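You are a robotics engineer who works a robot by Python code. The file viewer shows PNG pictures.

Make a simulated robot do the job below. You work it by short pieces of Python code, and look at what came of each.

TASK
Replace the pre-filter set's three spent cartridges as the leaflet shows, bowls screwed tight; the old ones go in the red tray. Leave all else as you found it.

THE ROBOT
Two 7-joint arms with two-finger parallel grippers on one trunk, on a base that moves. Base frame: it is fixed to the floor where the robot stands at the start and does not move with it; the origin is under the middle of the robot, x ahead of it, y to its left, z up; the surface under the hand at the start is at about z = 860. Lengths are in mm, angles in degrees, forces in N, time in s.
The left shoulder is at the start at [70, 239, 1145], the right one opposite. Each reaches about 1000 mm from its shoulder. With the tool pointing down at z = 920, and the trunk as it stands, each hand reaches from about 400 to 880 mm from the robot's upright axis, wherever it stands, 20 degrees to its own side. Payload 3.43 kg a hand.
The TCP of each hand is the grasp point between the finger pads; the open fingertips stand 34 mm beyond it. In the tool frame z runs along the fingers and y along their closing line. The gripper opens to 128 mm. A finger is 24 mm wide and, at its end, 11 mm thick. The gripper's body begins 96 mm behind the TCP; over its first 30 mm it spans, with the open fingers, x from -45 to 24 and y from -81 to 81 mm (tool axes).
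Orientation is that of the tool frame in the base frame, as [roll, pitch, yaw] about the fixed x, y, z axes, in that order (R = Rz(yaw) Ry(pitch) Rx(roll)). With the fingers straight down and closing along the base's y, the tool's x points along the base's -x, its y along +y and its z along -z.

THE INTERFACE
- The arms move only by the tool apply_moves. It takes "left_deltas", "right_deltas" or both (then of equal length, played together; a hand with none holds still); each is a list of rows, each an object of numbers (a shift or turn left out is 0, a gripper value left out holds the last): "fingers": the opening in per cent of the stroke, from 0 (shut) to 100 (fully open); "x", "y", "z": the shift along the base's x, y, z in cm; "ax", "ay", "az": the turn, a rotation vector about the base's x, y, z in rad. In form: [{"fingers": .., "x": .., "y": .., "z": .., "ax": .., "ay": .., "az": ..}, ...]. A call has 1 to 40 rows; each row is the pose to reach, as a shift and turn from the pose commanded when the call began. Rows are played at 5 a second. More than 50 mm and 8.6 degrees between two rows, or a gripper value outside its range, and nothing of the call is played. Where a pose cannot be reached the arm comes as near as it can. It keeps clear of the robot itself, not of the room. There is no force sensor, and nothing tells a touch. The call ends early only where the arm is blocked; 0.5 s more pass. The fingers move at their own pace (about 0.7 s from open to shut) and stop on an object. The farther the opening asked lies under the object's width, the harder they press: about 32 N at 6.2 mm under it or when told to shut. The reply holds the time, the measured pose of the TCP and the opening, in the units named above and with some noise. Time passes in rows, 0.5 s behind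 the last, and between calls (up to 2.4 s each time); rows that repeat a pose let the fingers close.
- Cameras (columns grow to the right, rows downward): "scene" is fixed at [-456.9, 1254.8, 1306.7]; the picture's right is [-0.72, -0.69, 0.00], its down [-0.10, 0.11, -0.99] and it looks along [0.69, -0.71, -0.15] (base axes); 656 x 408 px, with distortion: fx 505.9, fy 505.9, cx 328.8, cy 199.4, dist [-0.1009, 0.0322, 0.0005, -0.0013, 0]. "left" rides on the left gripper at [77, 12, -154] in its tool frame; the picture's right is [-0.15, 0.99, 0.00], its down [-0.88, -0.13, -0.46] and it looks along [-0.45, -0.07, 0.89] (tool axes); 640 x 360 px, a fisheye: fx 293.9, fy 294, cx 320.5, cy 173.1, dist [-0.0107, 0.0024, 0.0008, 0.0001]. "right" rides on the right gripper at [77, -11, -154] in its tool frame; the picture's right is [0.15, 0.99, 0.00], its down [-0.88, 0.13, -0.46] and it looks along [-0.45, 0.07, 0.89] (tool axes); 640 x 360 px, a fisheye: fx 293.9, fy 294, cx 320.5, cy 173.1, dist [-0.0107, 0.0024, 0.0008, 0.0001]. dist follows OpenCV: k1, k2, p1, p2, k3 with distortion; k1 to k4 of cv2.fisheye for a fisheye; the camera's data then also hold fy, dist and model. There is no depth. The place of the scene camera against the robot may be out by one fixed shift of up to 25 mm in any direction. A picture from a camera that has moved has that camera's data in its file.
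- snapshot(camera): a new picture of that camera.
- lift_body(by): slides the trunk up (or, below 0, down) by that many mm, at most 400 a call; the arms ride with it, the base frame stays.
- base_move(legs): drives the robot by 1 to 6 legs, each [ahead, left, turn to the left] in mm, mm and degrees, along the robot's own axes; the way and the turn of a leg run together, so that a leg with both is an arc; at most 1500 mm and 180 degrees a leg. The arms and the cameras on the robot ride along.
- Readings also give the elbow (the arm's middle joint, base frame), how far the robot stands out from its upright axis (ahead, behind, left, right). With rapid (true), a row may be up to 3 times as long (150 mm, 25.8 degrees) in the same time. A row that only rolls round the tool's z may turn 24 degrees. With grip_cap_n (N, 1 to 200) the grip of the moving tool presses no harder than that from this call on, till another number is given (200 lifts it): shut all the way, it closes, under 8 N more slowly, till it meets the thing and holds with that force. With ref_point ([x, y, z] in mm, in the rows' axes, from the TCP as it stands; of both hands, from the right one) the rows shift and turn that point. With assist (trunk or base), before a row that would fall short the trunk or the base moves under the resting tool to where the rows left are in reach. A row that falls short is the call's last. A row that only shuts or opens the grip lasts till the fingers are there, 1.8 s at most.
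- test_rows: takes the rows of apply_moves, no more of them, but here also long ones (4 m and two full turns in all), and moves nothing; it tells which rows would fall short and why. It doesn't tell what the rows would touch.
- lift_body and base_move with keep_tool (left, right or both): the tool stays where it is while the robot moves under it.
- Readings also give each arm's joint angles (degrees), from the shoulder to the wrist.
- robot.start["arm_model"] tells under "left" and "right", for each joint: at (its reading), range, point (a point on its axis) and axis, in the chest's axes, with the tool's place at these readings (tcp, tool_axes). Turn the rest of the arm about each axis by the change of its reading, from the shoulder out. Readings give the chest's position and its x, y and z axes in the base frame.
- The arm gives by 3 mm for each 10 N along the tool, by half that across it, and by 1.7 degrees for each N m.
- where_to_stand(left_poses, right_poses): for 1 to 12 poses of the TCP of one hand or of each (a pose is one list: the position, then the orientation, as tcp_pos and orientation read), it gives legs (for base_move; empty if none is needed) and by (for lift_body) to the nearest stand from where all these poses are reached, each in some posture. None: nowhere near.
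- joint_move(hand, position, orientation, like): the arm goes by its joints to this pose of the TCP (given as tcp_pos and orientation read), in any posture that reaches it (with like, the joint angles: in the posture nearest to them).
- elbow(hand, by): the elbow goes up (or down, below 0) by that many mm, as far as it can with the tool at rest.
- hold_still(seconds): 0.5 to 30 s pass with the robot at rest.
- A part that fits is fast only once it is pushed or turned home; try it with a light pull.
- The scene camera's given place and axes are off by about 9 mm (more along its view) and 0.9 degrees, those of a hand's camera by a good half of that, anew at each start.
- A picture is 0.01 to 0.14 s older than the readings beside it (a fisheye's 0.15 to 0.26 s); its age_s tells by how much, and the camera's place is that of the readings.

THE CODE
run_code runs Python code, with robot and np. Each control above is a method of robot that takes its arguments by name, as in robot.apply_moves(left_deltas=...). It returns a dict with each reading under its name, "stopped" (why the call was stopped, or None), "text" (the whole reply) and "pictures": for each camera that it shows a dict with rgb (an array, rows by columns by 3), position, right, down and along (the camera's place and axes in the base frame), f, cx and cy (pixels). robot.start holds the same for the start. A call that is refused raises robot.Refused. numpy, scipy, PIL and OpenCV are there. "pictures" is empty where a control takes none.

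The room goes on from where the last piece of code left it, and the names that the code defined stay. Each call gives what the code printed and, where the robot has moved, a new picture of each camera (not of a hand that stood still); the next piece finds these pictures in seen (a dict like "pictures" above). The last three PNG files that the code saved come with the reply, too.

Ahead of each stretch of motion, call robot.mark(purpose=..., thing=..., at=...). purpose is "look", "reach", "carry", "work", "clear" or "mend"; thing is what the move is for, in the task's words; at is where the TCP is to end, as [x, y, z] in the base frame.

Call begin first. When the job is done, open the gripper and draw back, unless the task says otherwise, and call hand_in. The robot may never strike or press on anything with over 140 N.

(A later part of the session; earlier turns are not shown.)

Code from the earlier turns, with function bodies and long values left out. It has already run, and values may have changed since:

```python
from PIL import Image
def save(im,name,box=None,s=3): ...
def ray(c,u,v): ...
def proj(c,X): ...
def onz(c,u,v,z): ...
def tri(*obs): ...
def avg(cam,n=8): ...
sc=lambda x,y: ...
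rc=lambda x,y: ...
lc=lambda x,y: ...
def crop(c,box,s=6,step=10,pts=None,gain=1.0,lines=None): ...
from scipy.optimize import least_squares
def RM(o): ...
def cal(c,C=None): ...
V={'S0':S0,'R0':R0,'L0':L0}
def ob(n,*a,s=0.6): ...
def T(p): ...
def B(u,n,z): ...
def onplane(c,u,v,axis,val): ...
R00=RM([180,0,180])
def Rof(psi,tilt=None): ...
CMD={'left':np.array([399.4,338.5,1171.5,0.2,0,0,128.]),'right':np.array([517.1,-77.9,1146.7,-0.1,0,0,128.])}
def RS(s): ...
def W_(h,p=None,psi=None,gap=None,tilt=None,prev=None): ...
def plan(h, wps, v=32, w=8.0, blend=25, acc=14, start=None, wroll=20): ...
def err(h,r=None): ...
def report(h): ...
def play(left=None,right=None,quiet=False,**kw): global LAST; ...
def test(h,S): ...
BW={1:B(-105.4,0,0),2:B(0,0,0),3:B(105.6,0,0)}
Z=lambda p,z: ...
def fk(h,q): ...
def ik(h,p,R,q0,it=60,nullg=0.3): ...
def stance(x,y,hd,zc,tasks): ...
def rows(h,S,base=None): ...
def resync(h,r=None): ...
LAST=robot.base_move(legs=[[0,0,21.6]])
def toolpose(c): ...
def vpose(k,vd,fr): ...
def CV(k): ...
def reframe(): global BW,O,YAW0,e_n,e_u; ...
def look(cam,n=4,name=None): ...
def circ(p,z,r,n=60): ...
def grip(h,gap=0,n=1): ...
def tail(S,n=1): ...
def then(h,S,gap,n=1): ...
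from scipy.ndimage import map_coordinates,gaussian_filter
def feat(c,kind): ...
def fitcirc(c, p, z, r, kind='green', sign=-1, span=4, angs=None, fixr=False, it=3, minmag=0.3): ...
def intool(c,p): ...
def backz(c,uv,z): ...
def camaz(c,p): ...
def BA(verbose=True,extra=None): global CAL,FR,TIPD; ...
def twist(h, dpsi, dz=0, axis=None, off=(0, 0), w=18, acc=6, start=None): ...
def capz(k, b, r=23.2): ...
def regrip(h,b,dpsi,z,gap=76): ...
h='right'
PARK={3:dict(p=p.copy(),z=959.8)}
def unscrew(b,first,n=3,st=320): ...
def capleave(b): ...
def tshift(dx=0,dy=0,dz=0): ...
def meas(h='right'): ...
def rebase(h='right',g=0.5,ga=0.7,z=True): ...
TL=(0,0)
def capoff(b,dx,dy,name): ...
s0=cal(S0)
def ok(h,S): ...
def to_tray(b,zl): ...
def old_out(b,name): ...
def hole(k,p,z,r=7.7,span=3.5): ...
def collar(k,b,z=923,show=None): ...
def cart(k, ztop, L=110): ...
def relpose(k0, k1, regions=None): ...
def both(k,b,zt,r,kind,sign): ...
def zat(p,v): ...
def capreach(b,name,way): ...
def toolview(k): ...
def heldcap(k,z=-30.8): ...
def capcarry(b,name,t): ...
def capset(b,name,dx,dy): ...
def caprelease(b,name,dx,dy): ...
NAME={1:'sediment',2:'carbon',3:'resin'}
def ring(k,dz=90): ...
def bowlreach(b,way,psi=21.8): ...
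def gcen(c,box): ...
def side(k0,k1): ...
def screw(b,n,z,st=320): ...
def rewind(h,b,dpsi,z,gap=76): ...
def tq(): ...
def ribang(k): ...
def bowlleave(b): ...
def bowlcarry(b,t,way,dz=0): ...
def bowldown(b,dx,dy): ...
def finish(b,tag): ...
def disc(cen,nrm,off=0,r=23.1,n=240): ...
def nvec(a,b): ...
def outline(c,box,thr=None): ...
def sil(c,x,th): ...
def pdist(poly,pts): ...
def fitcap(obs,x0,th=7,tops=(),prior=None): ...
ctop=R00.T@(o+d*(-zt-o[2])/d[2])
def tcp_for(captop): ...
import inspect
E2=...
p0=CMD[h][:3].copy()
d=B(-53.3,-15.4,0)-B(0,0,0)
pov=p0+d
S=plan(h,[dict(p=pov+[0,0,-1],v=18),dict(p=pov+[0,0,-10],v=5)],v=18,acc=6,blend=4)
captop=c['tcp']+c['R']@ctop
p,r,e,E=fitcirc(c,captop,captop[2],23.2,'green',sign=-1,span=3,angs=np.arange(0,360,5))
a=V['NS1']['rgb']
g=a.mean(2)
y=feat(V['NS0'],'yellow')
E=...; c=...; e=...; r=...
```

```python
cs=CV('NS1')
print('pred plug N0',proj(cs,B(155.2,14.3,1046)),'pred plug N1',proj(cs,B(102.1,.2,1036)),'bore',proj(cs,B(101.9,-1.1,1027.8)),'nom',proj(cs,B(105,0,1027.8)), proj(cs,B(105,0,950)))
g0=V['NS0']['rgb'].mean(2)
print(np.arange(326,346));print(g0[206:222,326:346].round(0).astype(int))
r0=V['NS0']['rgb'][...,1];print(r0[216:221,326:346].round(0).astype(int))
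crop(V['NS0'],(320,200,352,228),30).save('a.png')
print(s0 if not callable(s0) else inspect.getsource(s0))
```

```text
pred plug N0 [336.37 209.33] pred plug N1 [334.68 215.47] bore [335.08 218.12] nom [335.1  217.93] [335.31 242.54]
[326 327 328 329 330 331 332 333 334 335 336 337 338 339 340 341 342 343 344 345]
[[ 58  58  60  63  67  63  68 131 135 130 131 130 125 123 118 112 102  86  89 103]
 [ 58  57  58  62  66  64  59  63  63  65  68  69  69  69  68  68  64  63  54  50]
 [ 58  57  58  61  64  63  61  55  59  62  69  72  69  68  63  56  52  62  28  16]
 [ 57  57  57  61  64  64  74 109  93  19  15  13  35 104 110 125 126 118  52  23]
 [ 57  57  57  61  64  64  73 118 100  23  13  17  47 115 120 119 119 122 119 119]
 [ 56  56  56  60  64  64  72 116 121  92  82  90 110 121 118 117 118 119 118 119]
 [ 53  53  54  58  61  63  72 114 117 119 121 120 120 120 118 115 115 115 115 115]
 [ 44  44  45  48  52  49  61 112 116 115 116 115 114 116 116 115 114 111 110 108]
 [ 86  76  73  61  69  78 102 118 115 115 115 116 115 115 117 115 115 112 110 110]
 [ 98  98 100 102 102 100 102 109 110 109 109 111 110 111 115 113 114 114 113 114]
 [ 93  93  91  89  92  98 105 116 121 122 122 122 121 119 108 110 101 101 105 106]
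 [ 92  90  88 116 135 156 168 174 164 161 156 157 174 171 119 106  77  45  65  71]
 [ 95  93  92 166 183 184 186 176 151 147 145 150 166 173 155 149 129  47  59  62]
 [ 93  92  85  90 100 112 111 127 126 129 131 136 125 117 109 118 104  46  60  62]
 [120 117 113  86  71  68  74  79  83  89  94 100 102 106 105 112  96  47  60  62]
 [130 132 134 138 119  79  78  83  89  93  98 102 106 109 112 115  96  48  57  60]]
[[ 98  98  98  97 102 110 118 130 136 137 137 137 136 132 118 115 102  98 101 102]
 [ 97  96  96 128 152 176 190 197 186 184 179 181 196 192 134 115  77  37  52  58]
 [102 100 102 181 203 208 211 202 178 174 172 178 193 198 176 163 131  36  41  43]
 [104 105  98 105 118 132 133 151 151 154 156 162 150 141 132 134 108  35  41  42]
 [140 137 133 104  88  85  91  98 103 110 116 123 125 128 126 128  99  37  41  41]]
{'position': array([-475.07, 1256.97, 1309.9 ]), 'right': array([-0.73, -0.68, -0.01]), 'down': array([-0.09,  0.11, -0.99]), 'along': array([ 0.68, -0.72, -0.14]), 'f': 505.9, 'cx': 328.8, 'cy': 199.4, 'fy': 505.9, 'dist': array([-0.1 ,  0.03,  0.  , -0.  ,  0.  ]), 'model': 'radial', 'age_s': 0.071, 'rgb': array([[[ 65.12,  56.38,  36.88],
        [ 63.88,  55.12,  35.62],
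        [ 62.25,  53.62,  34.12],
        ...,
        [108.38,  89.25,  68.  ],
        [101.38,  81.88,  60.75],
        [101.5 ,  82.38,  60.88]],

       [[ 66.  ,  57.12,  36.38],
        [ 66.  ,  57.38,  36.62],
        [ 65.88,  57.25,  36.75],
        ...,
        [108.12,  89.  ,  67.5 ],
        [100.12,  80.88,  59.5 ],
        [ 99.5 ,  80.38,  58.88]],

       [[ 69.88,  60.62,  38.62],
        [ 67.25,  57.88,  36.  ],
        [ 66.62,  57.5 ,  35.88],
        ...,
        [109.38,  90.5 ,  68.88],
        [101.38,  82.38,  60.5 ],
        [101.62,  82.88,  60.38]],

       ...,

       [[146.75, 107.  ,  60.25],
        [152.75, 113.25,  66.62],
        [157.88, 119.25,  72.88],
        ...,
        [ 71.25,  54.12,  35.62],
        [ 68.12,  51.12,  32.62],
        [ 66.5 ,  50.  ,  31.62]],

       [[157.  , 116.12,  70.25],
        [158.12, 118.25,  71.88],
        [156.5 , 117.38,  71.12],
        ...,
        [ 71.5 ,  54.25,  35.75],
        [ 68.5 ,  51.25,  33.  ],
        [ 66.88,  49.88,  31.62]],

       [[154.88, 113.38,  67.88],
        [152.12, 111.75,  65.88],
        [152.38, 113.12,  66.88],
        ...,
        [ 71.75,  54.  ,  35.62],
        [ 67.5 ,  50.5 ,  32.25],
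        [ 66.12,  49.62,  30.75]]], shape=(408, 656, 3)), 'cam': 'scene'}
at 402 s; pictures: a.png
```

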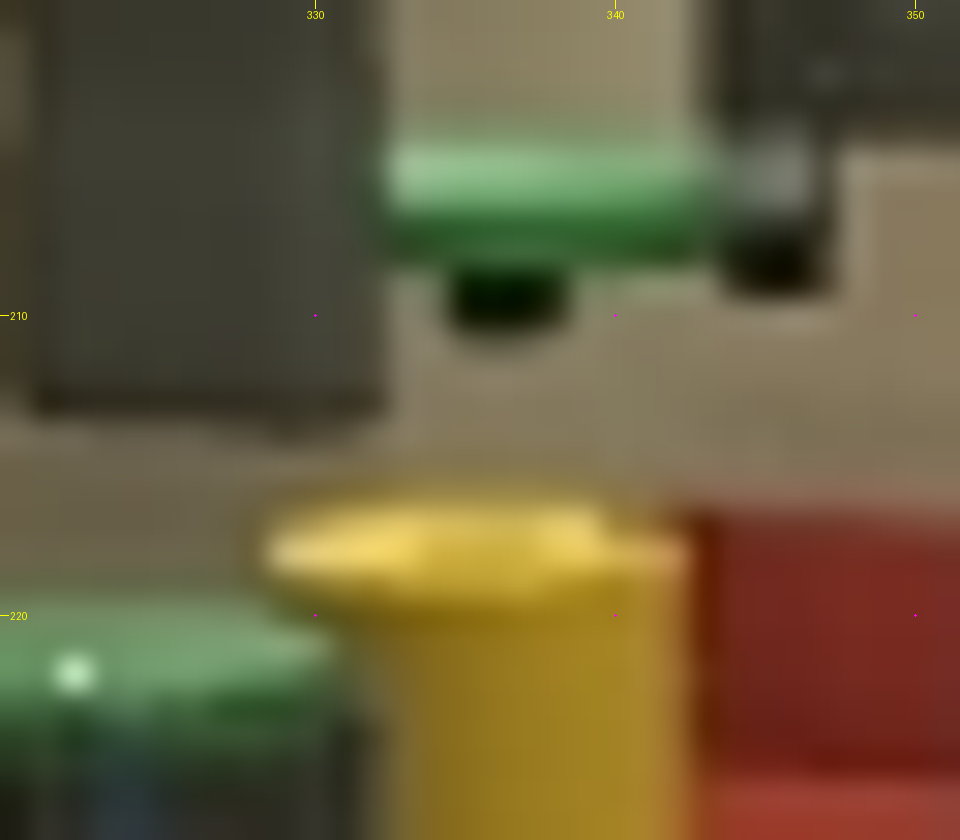

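```python
res={}
for k in ['N0','N1']:
    c=CV(k);F=gaussian_filter(feat(c,'gray'),.6)
    E=[]
    for a in np.radians(np.arange(-45,46,3)):
        rs=np.arange(30,44,.1);X=np.array([B(r*np.cos(a),r*np.sin(a),912) for r in rs]);uv=proj(c,X);f=map_coordinates(F,[uv[:,1],uv[:,0]],order=1)
        f=gaussian_filter(f,4);i=np.argmin(f-gaussian_filter(f,25));E.append(T(X[i])[:2])
    E=np.array(E);s=least_squares(lambda x:np.hypot(*(E-x[:2]).T)-36,[0,0],loss='cauchy',f_scale=.3);print(k,s.x,np.round(s.fun,1))
    res[k]=crop(V[k],(310,20,400,120),6,pts=proj(c,np.array([B(e[0],e[1],912) for e in E])))
    # plate's end edge
    out=[]
    for n in [-85,-80,-75,-70,-65,-60]:
        us=np.arange(150,200,.1);X=np.array([B(u,n,861) for u in us]);uv=proj(c,X);f=map_coordinates(F,[uv[:,1],uv[:,0]],order=1);gr=gaussian_filter(np.gradient(f),6);out.append(us[np.argmin(gr)])
    print('plate end',np.round(out,1))
W=Image.new('RGB',(1080,600));W.paste(res['N0'],(0,0));W.paste(res['N1'],(540,0));W.save('a.png')
```

```text
N0 [-4.02 -0.85] [ 0.3  0.1 -0.1 -0.1  0.1  0.3  0.3  0.  -0.3 -0.9 -1.1 -2.3 -2.2 -2.1 -2.  -2.  -1.9 -0.8 -0.2  0.6  0.7  0.3  0.1 -0.  -0.  -0.1 -0.2 -0.1 -0.   0.2  0.3]
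plate end [160.  159.9 160.2 159.9 160.2 160.1]
N1 [-2.07 -0.09] [ 0.1  0.1  0.2  0.   0.  -0.  -0.1  0.  -0.  -0.1 -0.2 -0.1 -0.  -0.1  0.1 -0.   0.   0.1 -0.  -0.   0.1 -0.  -0.2 -0.1 -0.2 -0.   0.   0.   0.2  0.5  0.3]
plate end [160.4 156.4 152.3 182.3 182.2 187.2]
at 402 s; pictures: a.png
```

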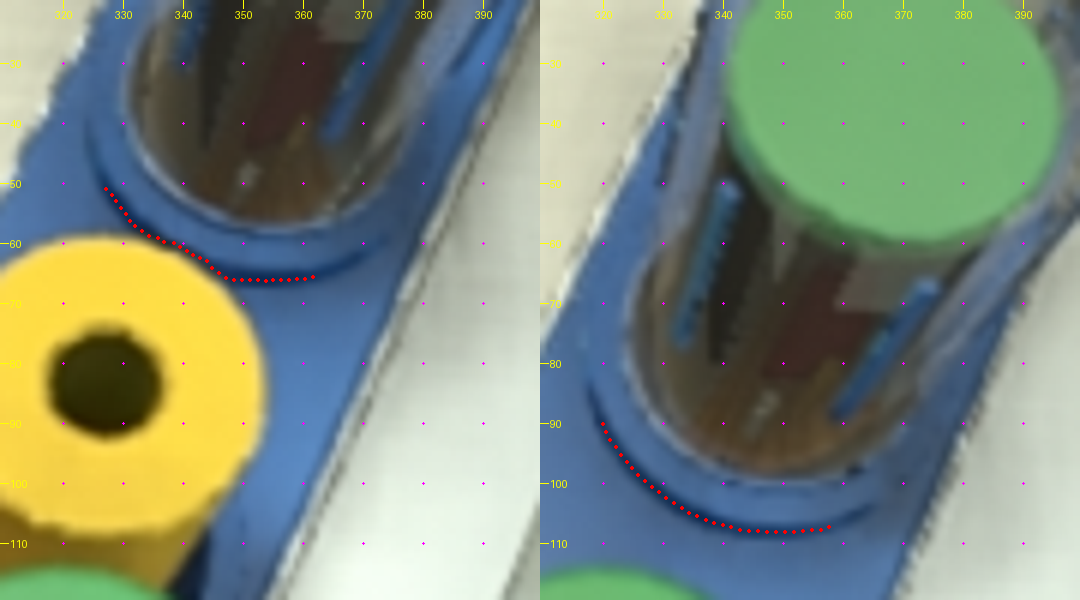

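```python
p1=CMD[h][:3]+(B(.8,-1.0,0)-B(0,0,0))
robot.mark(purpose='work',thing='green cap of the yellow cartridge',at=(p1+[0,0,-15]).tolist())
S=plan(h,[dict(p=p1+[0,0,-1],v=2),dict(p=p1+[0,0,-14.5],v=3)],v=3,acc=3,blend=.5)
assert ok(h,S);play(right=tail(S))
look('right',5,'N2');look('scene',6,'NS2')
c=CV('N2');captop=c['tcp']+c['R']@ctop
p,r,e,E=fitcirc(c,captop,captop[2],23.2,'green',sign=-1,span=3,angs=np.arange(0,360,5))
print('tcp',T(c['tcp']),'cap',T(p),r,e)
W=Image.new('RGB',(1200,700));W.paste(crop(V['N1'],(270,90,370,205),6),(0,0));W.paste(crop(V['N2'],(270,90,370,205),6),(600,0));W.save('a.png')
crop(V['NS2'],(310,195,360,245),18).save('b.png')
```

```text
right t 403.5 pos [568.4, 108.9, 1061.4] T [ 120.1    2.8 1061.4] psi -52.1 err [ 0.1 -0.2  3.6] [0.08 0.06 0.11] gap 44.8 j [99.6, 40.4, -84.4, 101.0, -61.3, 80.1, -44.4] elb [566.2, -304.1, 1207.3] stop None
right campose-cmd [-0.6  2.   2.9] [0.15 0.12 0.24]
tcp [ 118.9    2.9 1061. ] cap [ 103.6   -1.5 1035.8] 23.43758986470546 0.10109304159975174
at 404 s; pictures: scene, right, a.png, b.png
```

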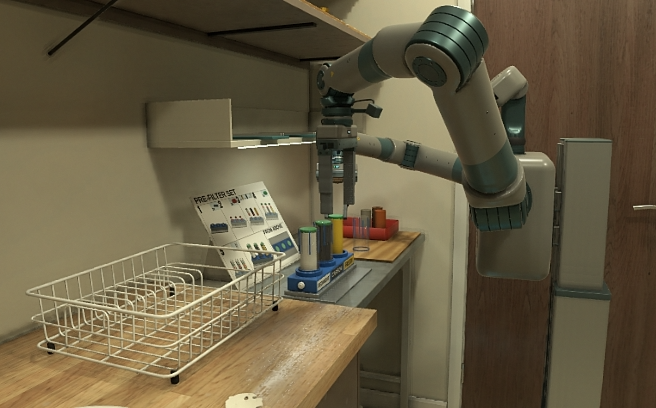

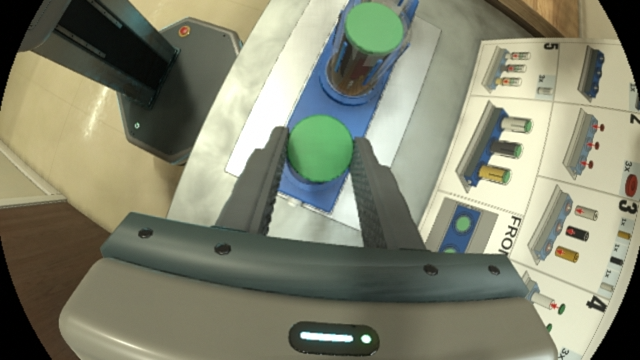

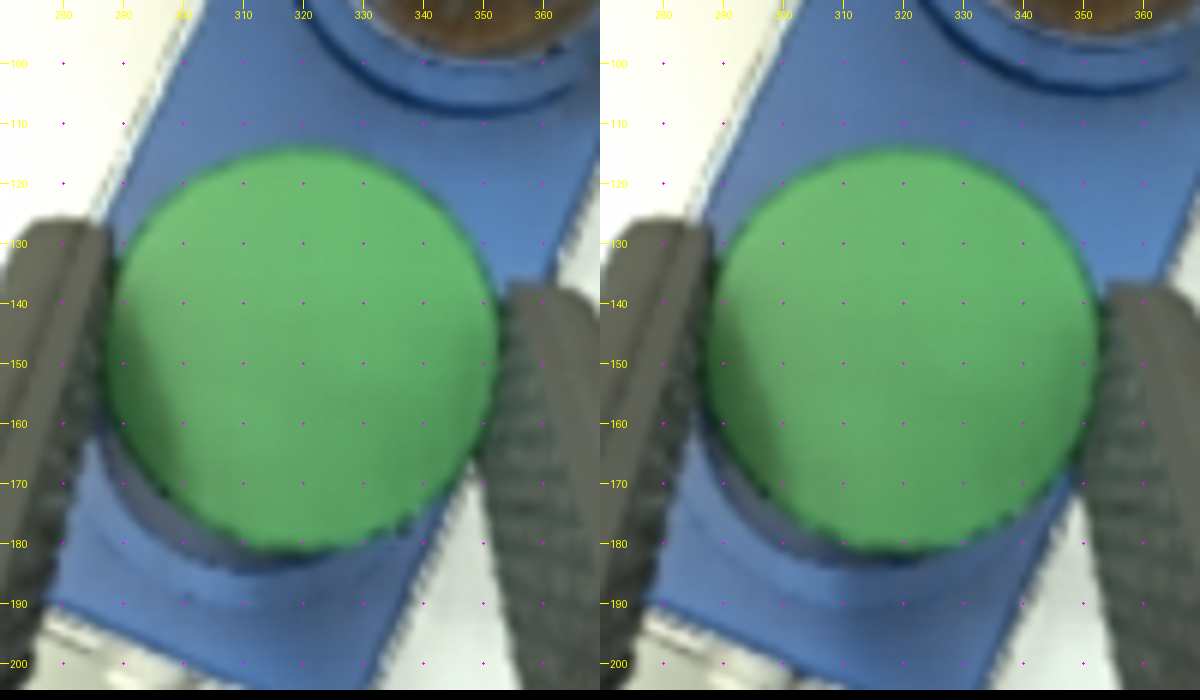

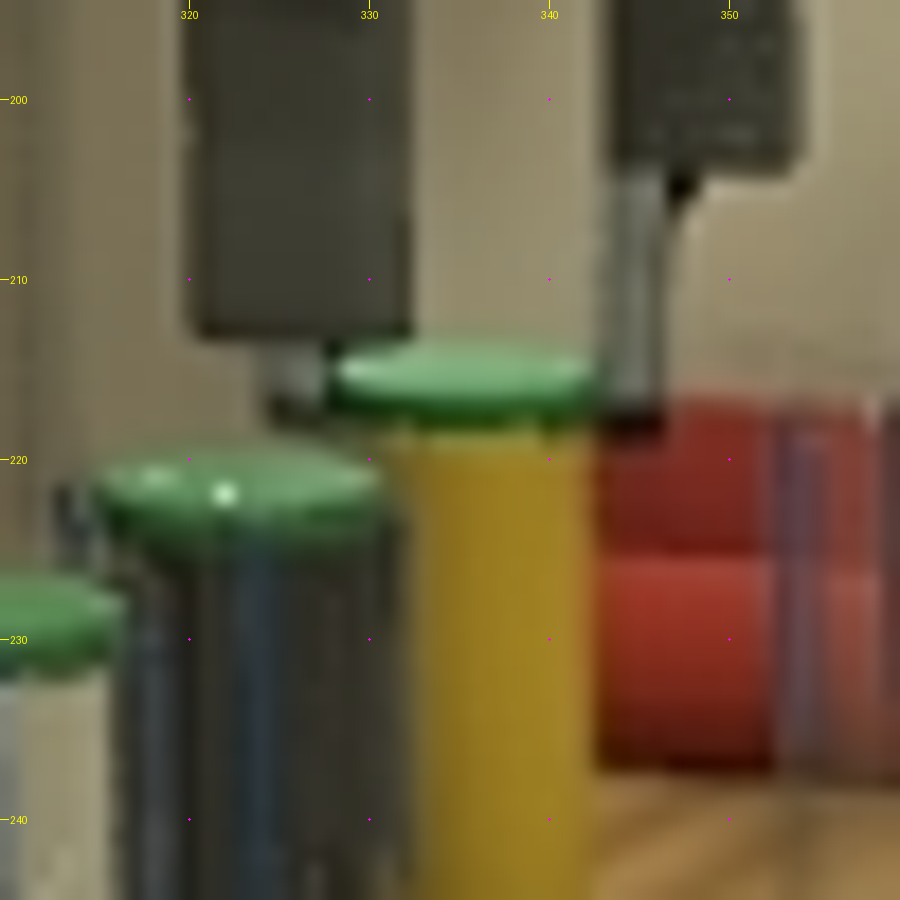

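```python
print([k for k in V if V[k]['cam']=='scene'])
ks=[k for k in V if V[k]['cam']=='scene']
for k in ks:
    try: print(k,np.round(gcen(V[k],(331,211,345,220)),2))
    except Exception as e: print(k,'-')
print(np.round(gcen(s0,(331,211,345,220)),2))
```

```text
['S0', 'S1', 'S2', 'S5', 'Sx', 'NS0', 'NS1', 'NS2']
S0 [335.93 216.33]
S1 [335.85 216.38]
S2 [335.72 216.41]
S5 [336.03 216.21]
Sx -
NS0 -
NS1 [336.62 212.95]
NS2 [336.29 216.15]
[335.93 216.33]
at 404 s; pictures: none, as the robot has not moved
```

```python
W=Image.new('RGB',(1440,600))
for i,k in enumerate(['S0','S5','NS2']): W.paste(crop(V[k],(323,205,347,235),20),(480*i,0))
W.save('a.png')
for k in ['S0','S5','NS2']:
    f=feat(V[k],'green');print(k,f[211:222,333:339].mean(1).round(0), V[k]['rgb'][211:222,333:339].mean((1,2)).round(0))
```

```text
S0 [ -9.  -7.   1.  15.  24.  27.  43.  26.  -9. -34. -42.] [115. 113. 109. 127. 142. 143.  65.  49.  55.  55.  57.]
S5 [ -6.  -4.   6.  21.  32.  36.  59.  56.   6. -17. -25.] [133. 133. 129. 147. 152. 142.  73.  44.  67.  93.  95.]
NS2 [ -6.  -4.   5.  19.  30.  38.  65.  48.  -1. -18. -25.] [131. 131. 127. 141. 144. 123.  58.  44. 102. 100.  96.]
at 404 s; pictures: a.png
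```

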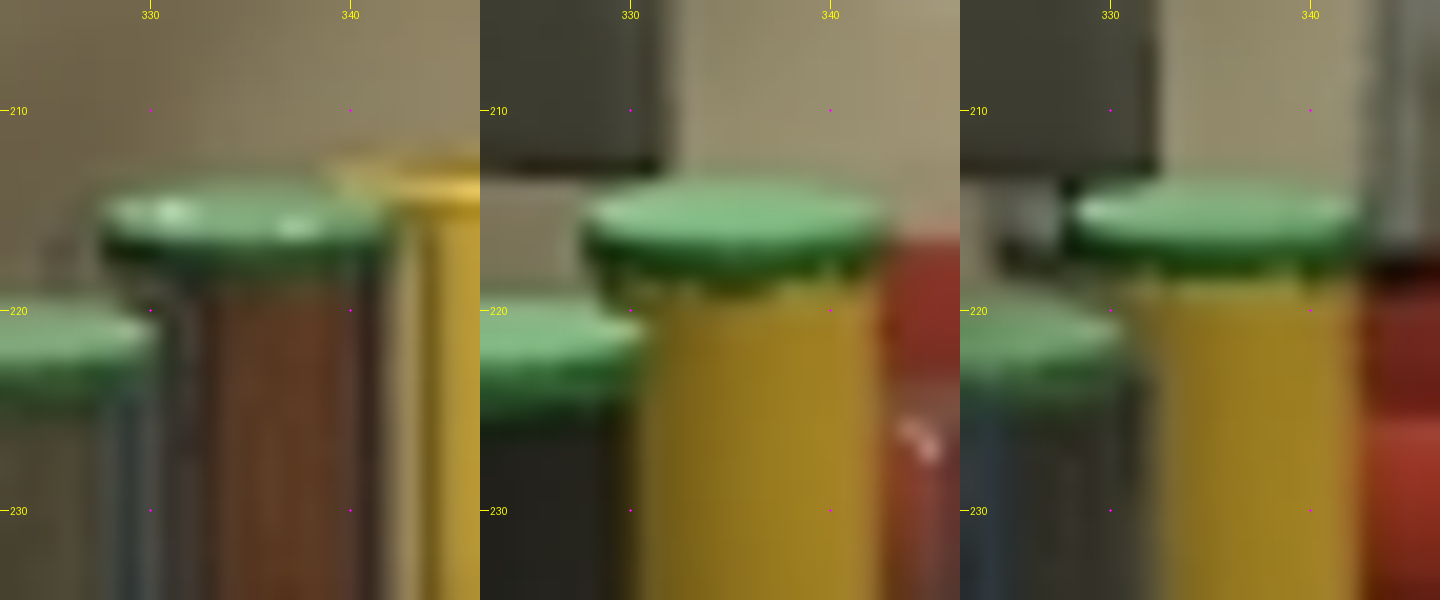

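```python
p2=CMD[h][:3]+[0,0,2.0];ax=RS(CMD[h])[:,2]
pup=p2-ax*25+[0,0,25]
robot.mark(purpose='clear',thing='green cap of the yellow cartridge',at=pup.tolist())
s1=W_(h,p2);s2=W_(h,p2,gap=66)
S=np.concatenate([[s1,s2],plan(h,[dict(p=pup,v=20)],v=20,acc=7,start=s2)])
assert ok(h,S);play(right=tail(S))
look('right',5,'N3');look('scene',8,'NS3')
print(np.round(gcen(V['NS3'],(331,211,345,220)),2))
W=Image.new('RGB',(1440,600))
for i,k in enumerate(['S0','S5','NS3']): W.paste(crop(V[k],(323,205,347,235),20),(480*i,0))
W.save('a.png')
for k in ['S5','NS3']:
    f=feat(V[k],'green');print(k,f[211:222,333:339].mean(1).round(0), V[k]['rgb'][211:222,333:339].mean((1,2)).round(0))
c=CV('N3');p,r,e,E=fitcirc(c,BW[3],1035.6,23.2,'green',sign=-1,span=4,angs=np.arange(0,360,5));print(T(p),r,e)
crop(V['N3'],(250,50,390,210),6,pts=proj(c,E)).save('b.png')
```

```text
right t 405.7 pos [575.9, 101.8, 1106.4] T [ 129.4    7.1 1106.4] psi -52.1 err [ 0.5  1.8 -0.6] [0.1  0.19 0.16] gap 66.0 j [103.8, 40.3, -83.5, 97.9, -57.4, 84.1, -45.2] elb [562.1, -306.2, 1233.4] stop None
right campose-cmd [-0.5  0.8 -1.7] [0.07 0.17 0.13]
[335.96 216.14]
S5 [ -6.  -4.   6.  21.  32.  36.  59.  56.   6. -17. -25.] [133. 133. 129. 147. 152. 142.  73.  44.  67.  93.  95.]
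NS3 [ -8.  -6.   5.  20.  30.  35.  60.  54.   2. -17. -25.] [118. 116. 110. 144. 150. 138.  69.  43.  87.  94.  93.]
[ 104.2    0.1 1035.6] 23.679689629322933 0.10460063778601203
at 406 s; pictures: scene, right, a.png, b.png
```

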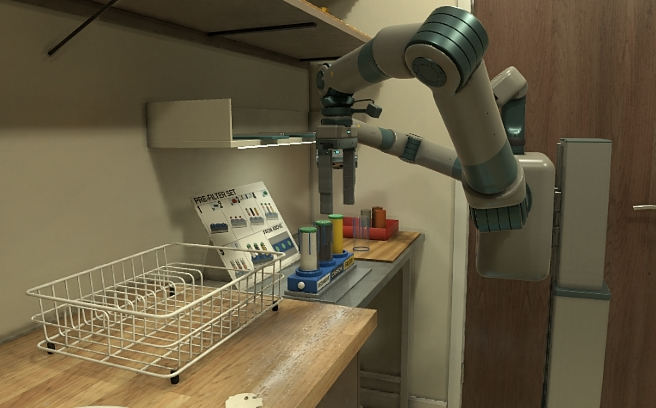

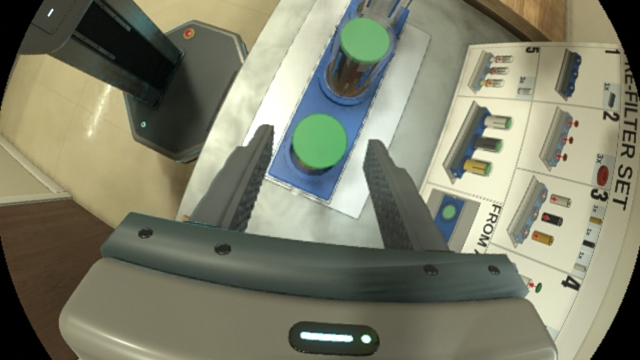

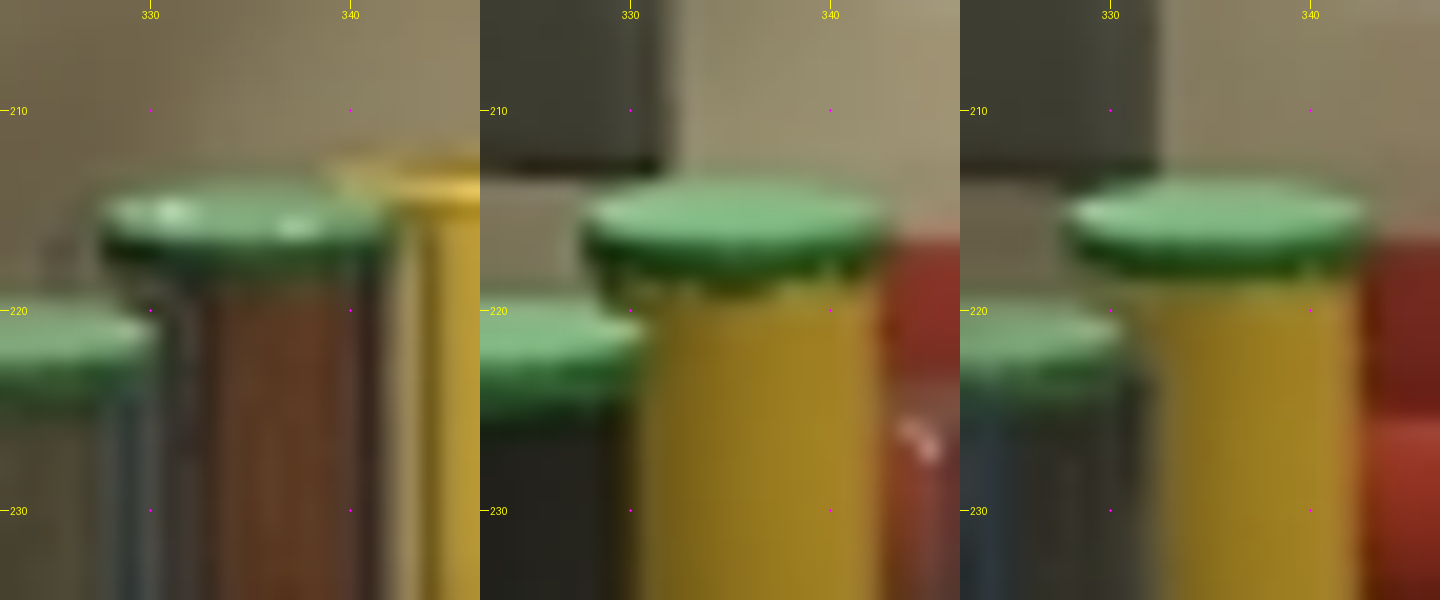

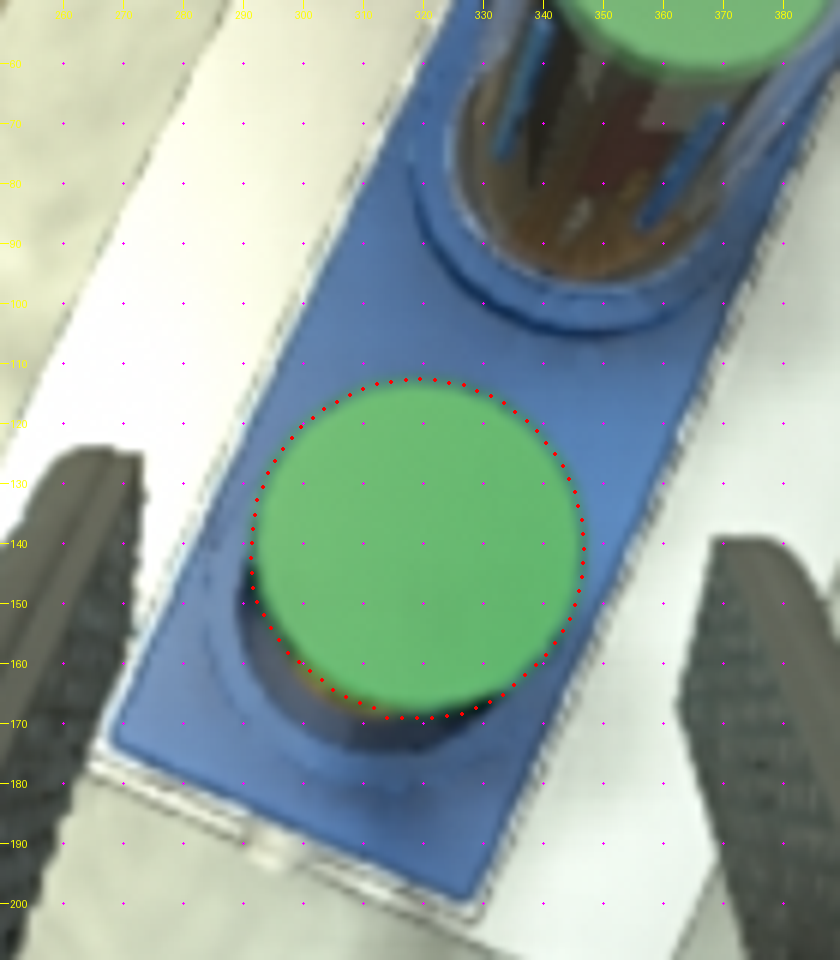

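```python
print(TL,T(Z(PARK[3]['p'],PARK[3]['z'])))
q=PARK[3]['p'];z=PARK[3]['z']
way=[dict(p=B(265,-5,1108),psi=2,tilt=(5.8,4.5),gap=78)]
S=plan(h,way+[dict(p=Z(q,z+85),psi=21.8,tilt=TL,gap=78),dict(p=Z(q,z),v=24)],v=46,blend=20,w=8.3)
for s in S:
    R=RS(s);tips=[T(s[:3]+R@[x,y*(s[6]/2+11),37]) for x in(-12,12) for y in(-1,1)];tips=np.array(tips)
    print(T(s[:3]),s[3:].round(0),'tips u',tips[:,0].min().round(0),tips[:,0].max().round(0),'z',tips[:,2].min().round(0))
print(ok(h,S))
```

```text
(0, 0) [334.7  -9.9 970.3]
[ 133.7    5.8 1107. ] [-51.  21.  17.  66.] tips u 94.0 141.0 z 1068.0
[ 141.8    5.1 1107. ] [-48.  20.  16.  67.] tips u 101.0 152.0 z 1067.0
[ 155.3    4.  1107.1] [-42.  19.  15.  68.] tips u 112.0 170.0 z 1065.0
[ 173.3    2.5 1107.3] [-35.  17.  13.  70.] tips u 127.0 194.0 z 1064.0
[ 191.8    1.  1107.4] [-28.  14.  11.  71.] tips u 142.0 219.0 z 1063.0
[ 210.3   -0.5 1107.6] [-20.  12.  10.  73.] tips u 159.0 243.0 z 1062.0
[ 228.8   -2.  1107.7] [-13.  10.   8.  75.] tips u 175.0 267.0 z 1063.0
[ 247.3   -3.5 1107.8] [-5.  8.  6. 76.] tips u 192.0 290.0 z 1064.0
[ 267.5   -5.1 1103.7] [ 2.  6.  4. 78.] tips u 212.0 314.0 z 1061.0
[ 292.5   -6.9 1087.2] [10.  4.  3. 78.] tips u 238.0 341.0 z 1046.0
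[ 318.3   -8.7 1067.7] [17.  1.  1. 78.] tips u 266.0 368.0 z 1029.0
[ 334.2   -9.8 1042.4] [22.  0.  0. 78.] tips u 284.0 384.0 z 1005.0
[ 334.7   -9.9 1018.9] [22.  0.  0. 78.] tips u 285.0 385.0 z 982.0
[334.7  -9.9 995.8] [22.  0.  0. 78.] tips u 285.0 385.0 z 959.0
[334.7  -9.9 976.8] [22.  0.  0. 78.] tips u 285.0 385.0 z 940.0
[334.7  -9.9 970.3] [22.  0.  0. 78.] tips u 285.0 385.0 z 933.0
True
at 406 s; pictures: scene
```

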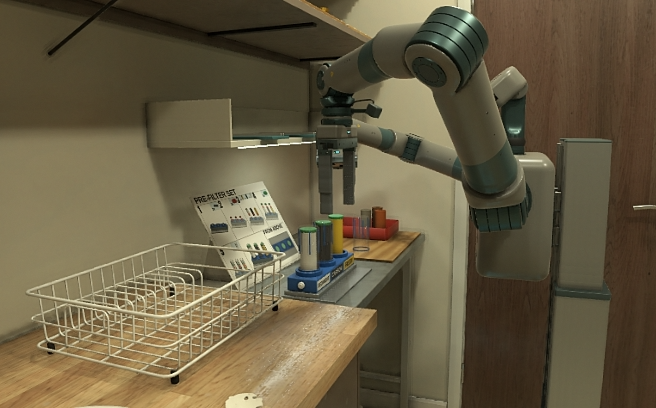

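```python
robot.mark(purpose='reach',thing='bowl of the '+NAME[3]+' stage',at=Z(q,z).tolist())
way=[dict(p=B(275,-6,1108),psi=6,tilt=(4.6,3.6),gap=78)]
S=plan(h,way+[dict(p=Z(q,z+100),psi=21.8,tilt=TL,gap=78),dict(p=Z(q,z),v=24)],v=46,blend=18,w=8.3)
assert ok(h,S);play(right=tail(S));k='Ry3b';look('right',4,k);t=ring(k);print(t)
crop(V[k],(255,60,385,240),5,pts=proj(toolview(k),circ(R00@t,-90,30.7,24))).save('a.png')
```

```text
right t 409.7 pos [637.8, -94.9, 971.8] T [335.1  -8.3 971.8] psi 21.8 err [1.6 0.3 1.5] [-0.09 -0.04  0.3 ] gap 78.1 j [96.5, 56.7, -88.5, 110.8, -84.3, 95.1, -125.8] elb [524.0, -414.2, 1173.7] stop None
right campose-cmd [-0.1 -1.2  0.8] [-0.05  0.07  0.23]
Ry3b ring in tool [ 0.57 -0.89 90.  ] 30.32 0.18
[ 0.57 -0.89 90.  ]
at 410 s; pictures: scene, right, a.png
```

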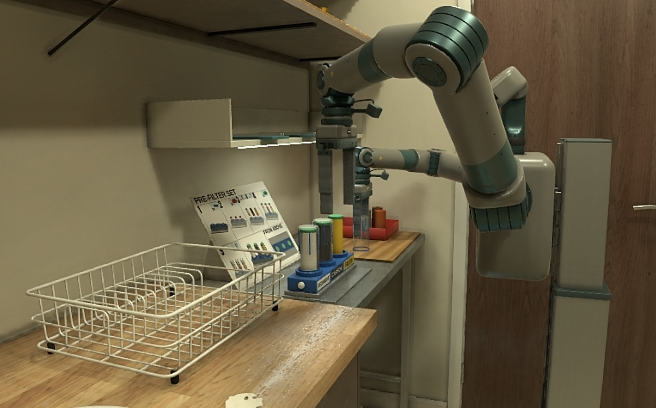

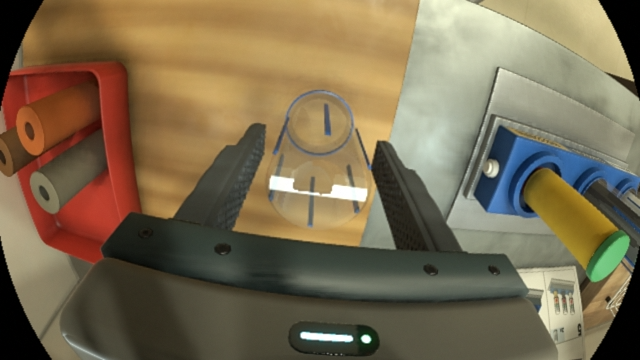

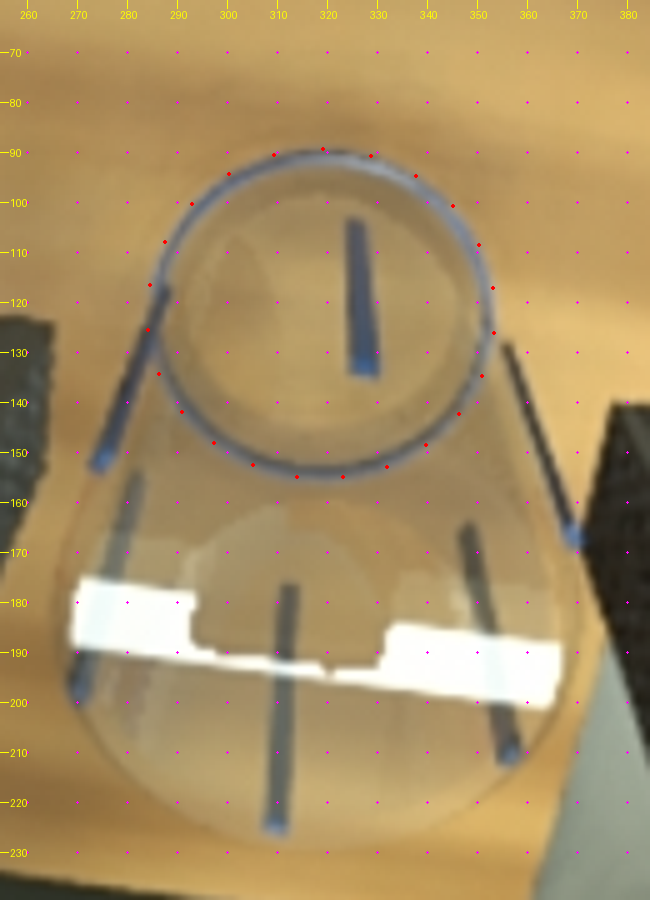

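```python
way=[dict(p=Z(q,1070),psi=28),dict(p=B(235,-4,1170),psi=58)]
# dry run of the path: the rim's height against its distance from the cap
S=plan(h,way+[dict(p=Z(BW[3],1170),psi=83),dict(p=Z(BW[3],1150),v=14)],v=44,blend=16,acc=12,w=8.3)
cl=[(round(T(s[:3])[0]-105),round(s[2]-106.5)) for s in S];print(cl)
assert all(z_>1042 for d_,z_ in cl if d_<120)
rg,cp=bowlcarry(3,t,way);print(rg,cp,LAST['right_finger_gap'])
```

```text
[(230, 870), (230, 888), (230, 918), (228, 959), (203, 990), (176, 1018), (148, 1045), (115, 1063), (72, 1064), (34, 1064), (7, 1062), (0, 1049), (0, 1044)]
right t 411.5 pos [635.9, -95.6, 970.9] T [335.  -10.3 970.9] psi 21.8 err [-0.1  0.4  0.6] [-0.07  0.19  0.3 ] gap 57.3 j [96.7, 56.8, -89.3, 110.9, -84.2, 94.6, -125.9] elb [522.2, -415.5, 1179.8] stop None
right t 415.2 pos [560.5, 121.8, 1150.7] T [ 105.1    0.3 1150.7] psi 83.0 err [0.3 0.  0.7] [-0.2   0.02  0.3 ] gap 57.3 j [110.2, 25.8, -81.3, 95.5, -69.6, 105.1, -167.6] elb [559.2, -202.2, 1292.7] stop None
right campose-cmd [ 1.7  1.8 -0.1] [-0.24  0.03  0.34]
Rz3 ring in tool [-1.67 -1.17 90.  ] 29.38 0.21
cap [ 106.7    0.1 1035.6] [  1.97  -0.02 114.7 ] 23.17
[-1.67 -1.17 90.  ] [  1.97  -0.02 114.7 ] 57.3
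at 415 s; pictures: scene, right, a.png
```

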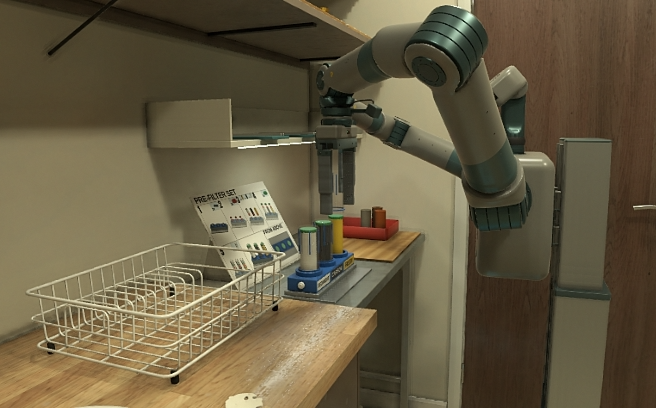

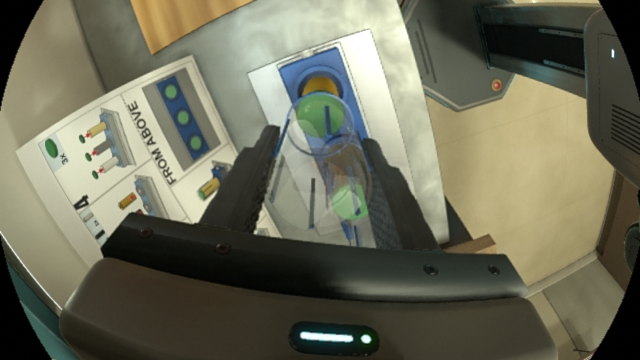

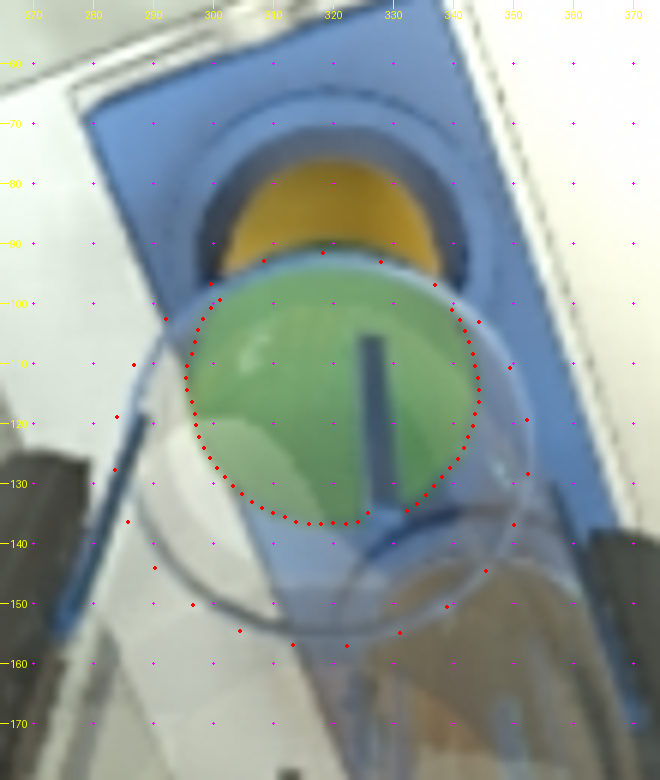

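```python
W=Image.new('RGB',(1620,720))
for i,k in enumerate(['Rz1','Rz2','Rz3']):
    W.paste(crop(V[k],(275,60,365,180),6,gain=1.1,pts=proj(toolview(k),circ(R00@np.array([0.1,-0.3,90]),-90,30.7,24))),(540*i,0))
    c=CV(k);b=i+1
    qq,r,e,E=fitcirc(c,BW[b],1035.6,23.1,angs=camaz(c,BW[b])+np.arange(50,311,5))
    q2,rr,e,E=fitcirc(c,BW[b],923,30,'gray',sign=1,span=3,angs=camaz(c,BW[b])+np.arange(-70,71,3),fixr=True)
    print(k,'cap',intool(c,qq),'collar',intool(c,q2),T(c['cmd'][:3]))
W.save('a.png')
for k in ['Rd1','Rd2']: print(k,T(V[k]['cmd'][:3]),V[k]['cmd'][3:],T(V[k]['tcp']))
```

```text
Rz1 cap [ -0.18  -0.87 114.17] collar [ -0.55  -1.34 226.77] [-105.1   -0.  1150. ]
Rz2 cap [ -0.42   1.85 114.76] collar [ -1.07   1.35 227.36] [   0.    0. 1150.]
Rz3 cap [  1.97  -0.02 114.7 ] collar [  0.48  -0.05 227.29] [ 105.1    0.  1150. ]
Rd1 [-105.1    0.4 1022. ] [83.  0.  0.  0.] [-105.4    0.4 1023.8]
Rd2 [  -1.2   -1.4 1021.5] [83.  0.  0.  0.] [   0.7   -0.8 1026.3]
at 415 s; pictures: a.png
```

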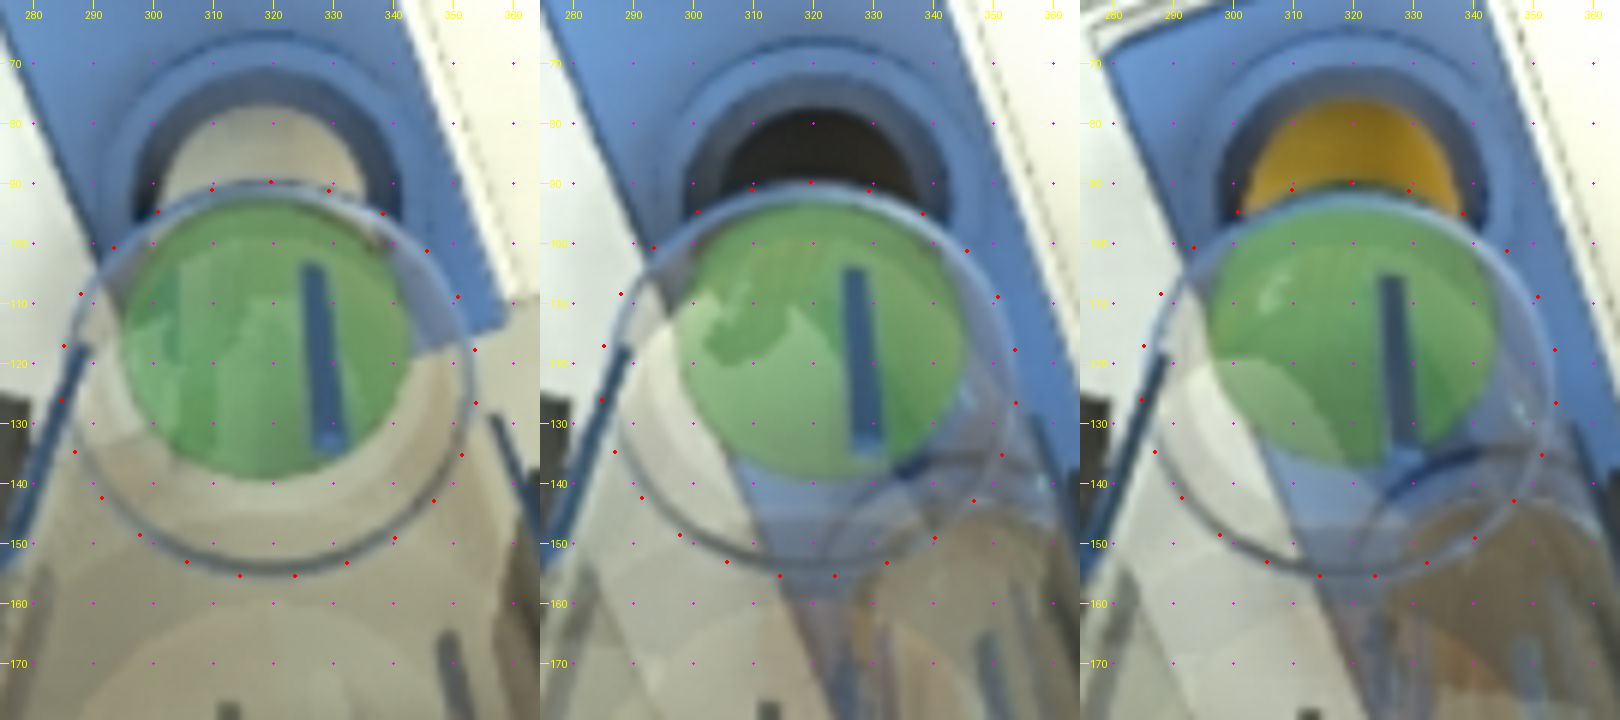

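```python
robot.mark(purpose='carry',thing='bowl of the '+NAME[3]+' stage',at=Z(BW[3],1025).tolist())
bowldown(3,2.1,0.3)
for k in ['Rd1','Rd2']: capz(k,int(k[-1]))
```

```text
rebase [0.97 0.94 0.29] [-0.22  0.03  0.32]
right t 417.9 pos [560.7, 120.8, 1025.5] T [ 106.1    0.1 1025.5] psi 83.0 err [1.  1.1 4. ] [-0.2   0.02  0.3 ] gap 57.3 j [100.4, 28.6, -85.9, 104.6, -78.9, 96.4, -164.5] elb [577.8, -217.5, 1218.9] stop None
right campose-cmd [-0.7  0.4  3.6] [-0.23  0.09  0.2 ]
Rd3 cap at given z [ -0.44  -0.07 -10.3 ] 22.9 by size [-1.44  0.06 -8.42] tcp [ 559.82  120.47 1025.3 ]
Rd1 cap at given z [  0.61  -0.37 -11.84] 22.67 by size [-1.21 -0.13 -8.42] tcp [ 482.53  317.41 1023.76]
Rd2 cap at given z [ 0.2   0.53 -9.28] 23.04 by size [-0.34  0.61 -8.25] tcp [ 520.78  218.43 1026.32]
at 418 s; pictures: scene, right, a.png
```

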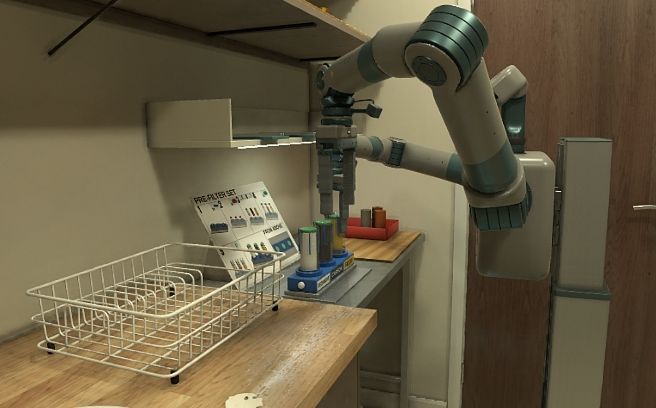

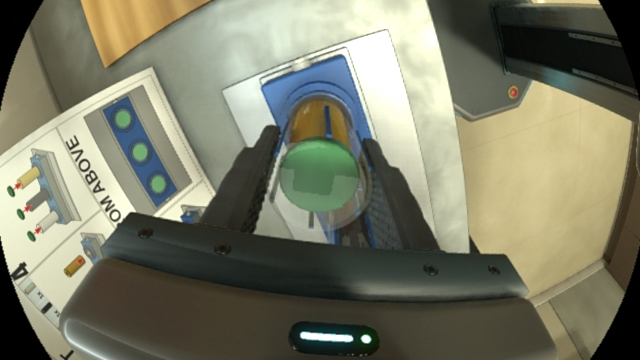

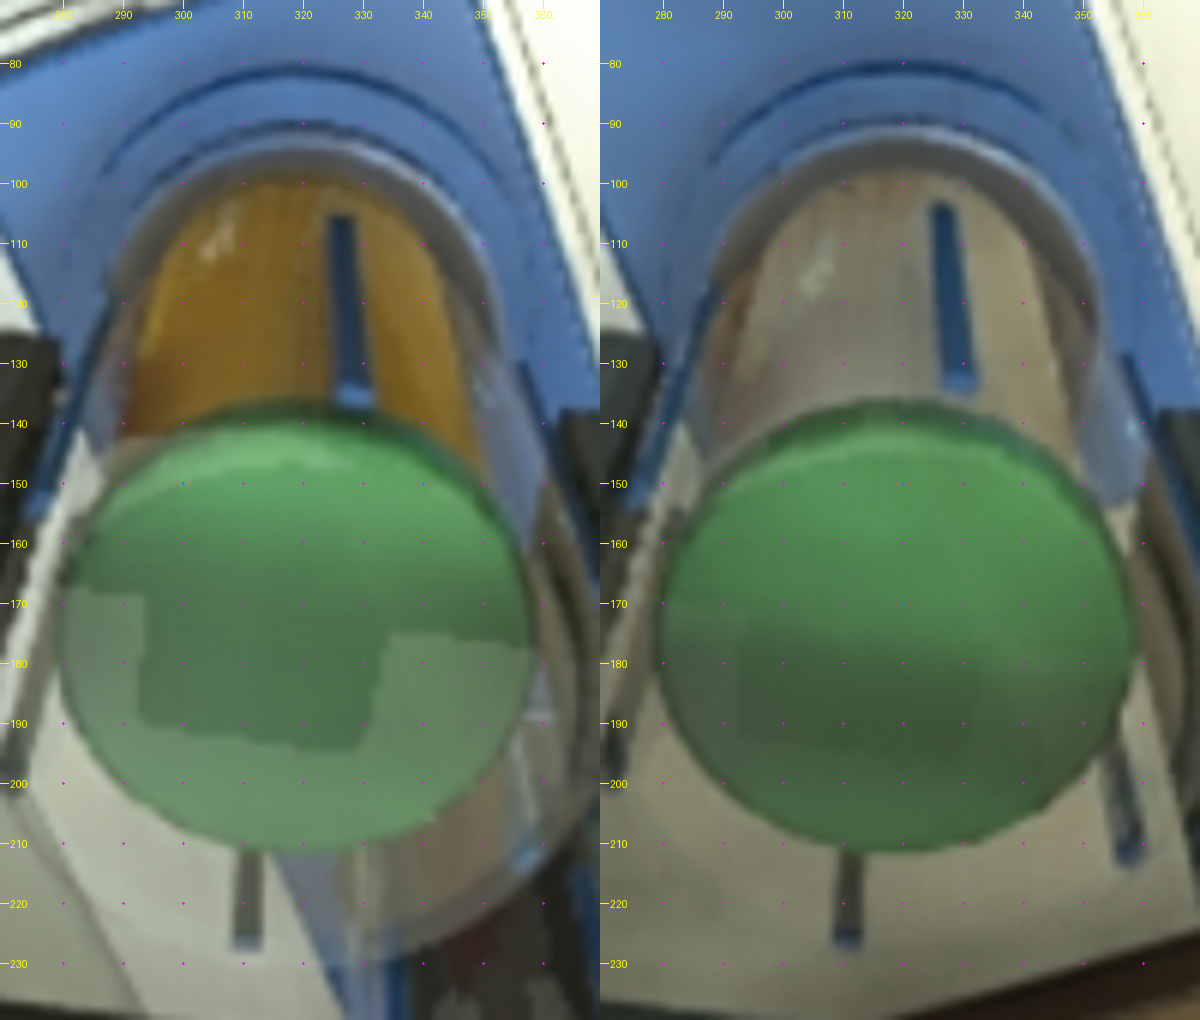

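```python
robot.mark(purpose='work',thing='bowl of the '+NAME[3]+' stage',at=Z(BW[3],1016).tolist())
S=twist(h,-320,-2.5,axis=BW[3],w=20,acc=5)
assert ok(h,S);play(right=S);look('right',4,'Re3');capz('Re3',3);print('tq',tq(),ribang('Rd3'),ribang('Re3'));side('Rd3','Re3')
```

```text
right t 422.3 pos [559.6, 119.2, 1023.2] T [ 107.2   -1.5 1023.2] psi -237.0 err [-0.6 -2.6  4.2] [-0.22 -0.03  0.4 ] gap 57.3 j [123.2, 23.9, -118.5, 104.4, -62.8, 71.3, 146.7] elb [529.8, -207.1, 1355.9] stop None
right campose-cmd [ 1.5 -0.7  4.4] [-0.14 -0.08  0.44]
Re3 cap at given z [ -0.77   0.19 -12.31] 23.06 by size [ -1.23   0.25 -11.46] tcp [ 560.66  120.15 1023.29]
tq 0.42183311330171747 10.39 7.87
at 422 s; pictures: scene, right, a.png
```

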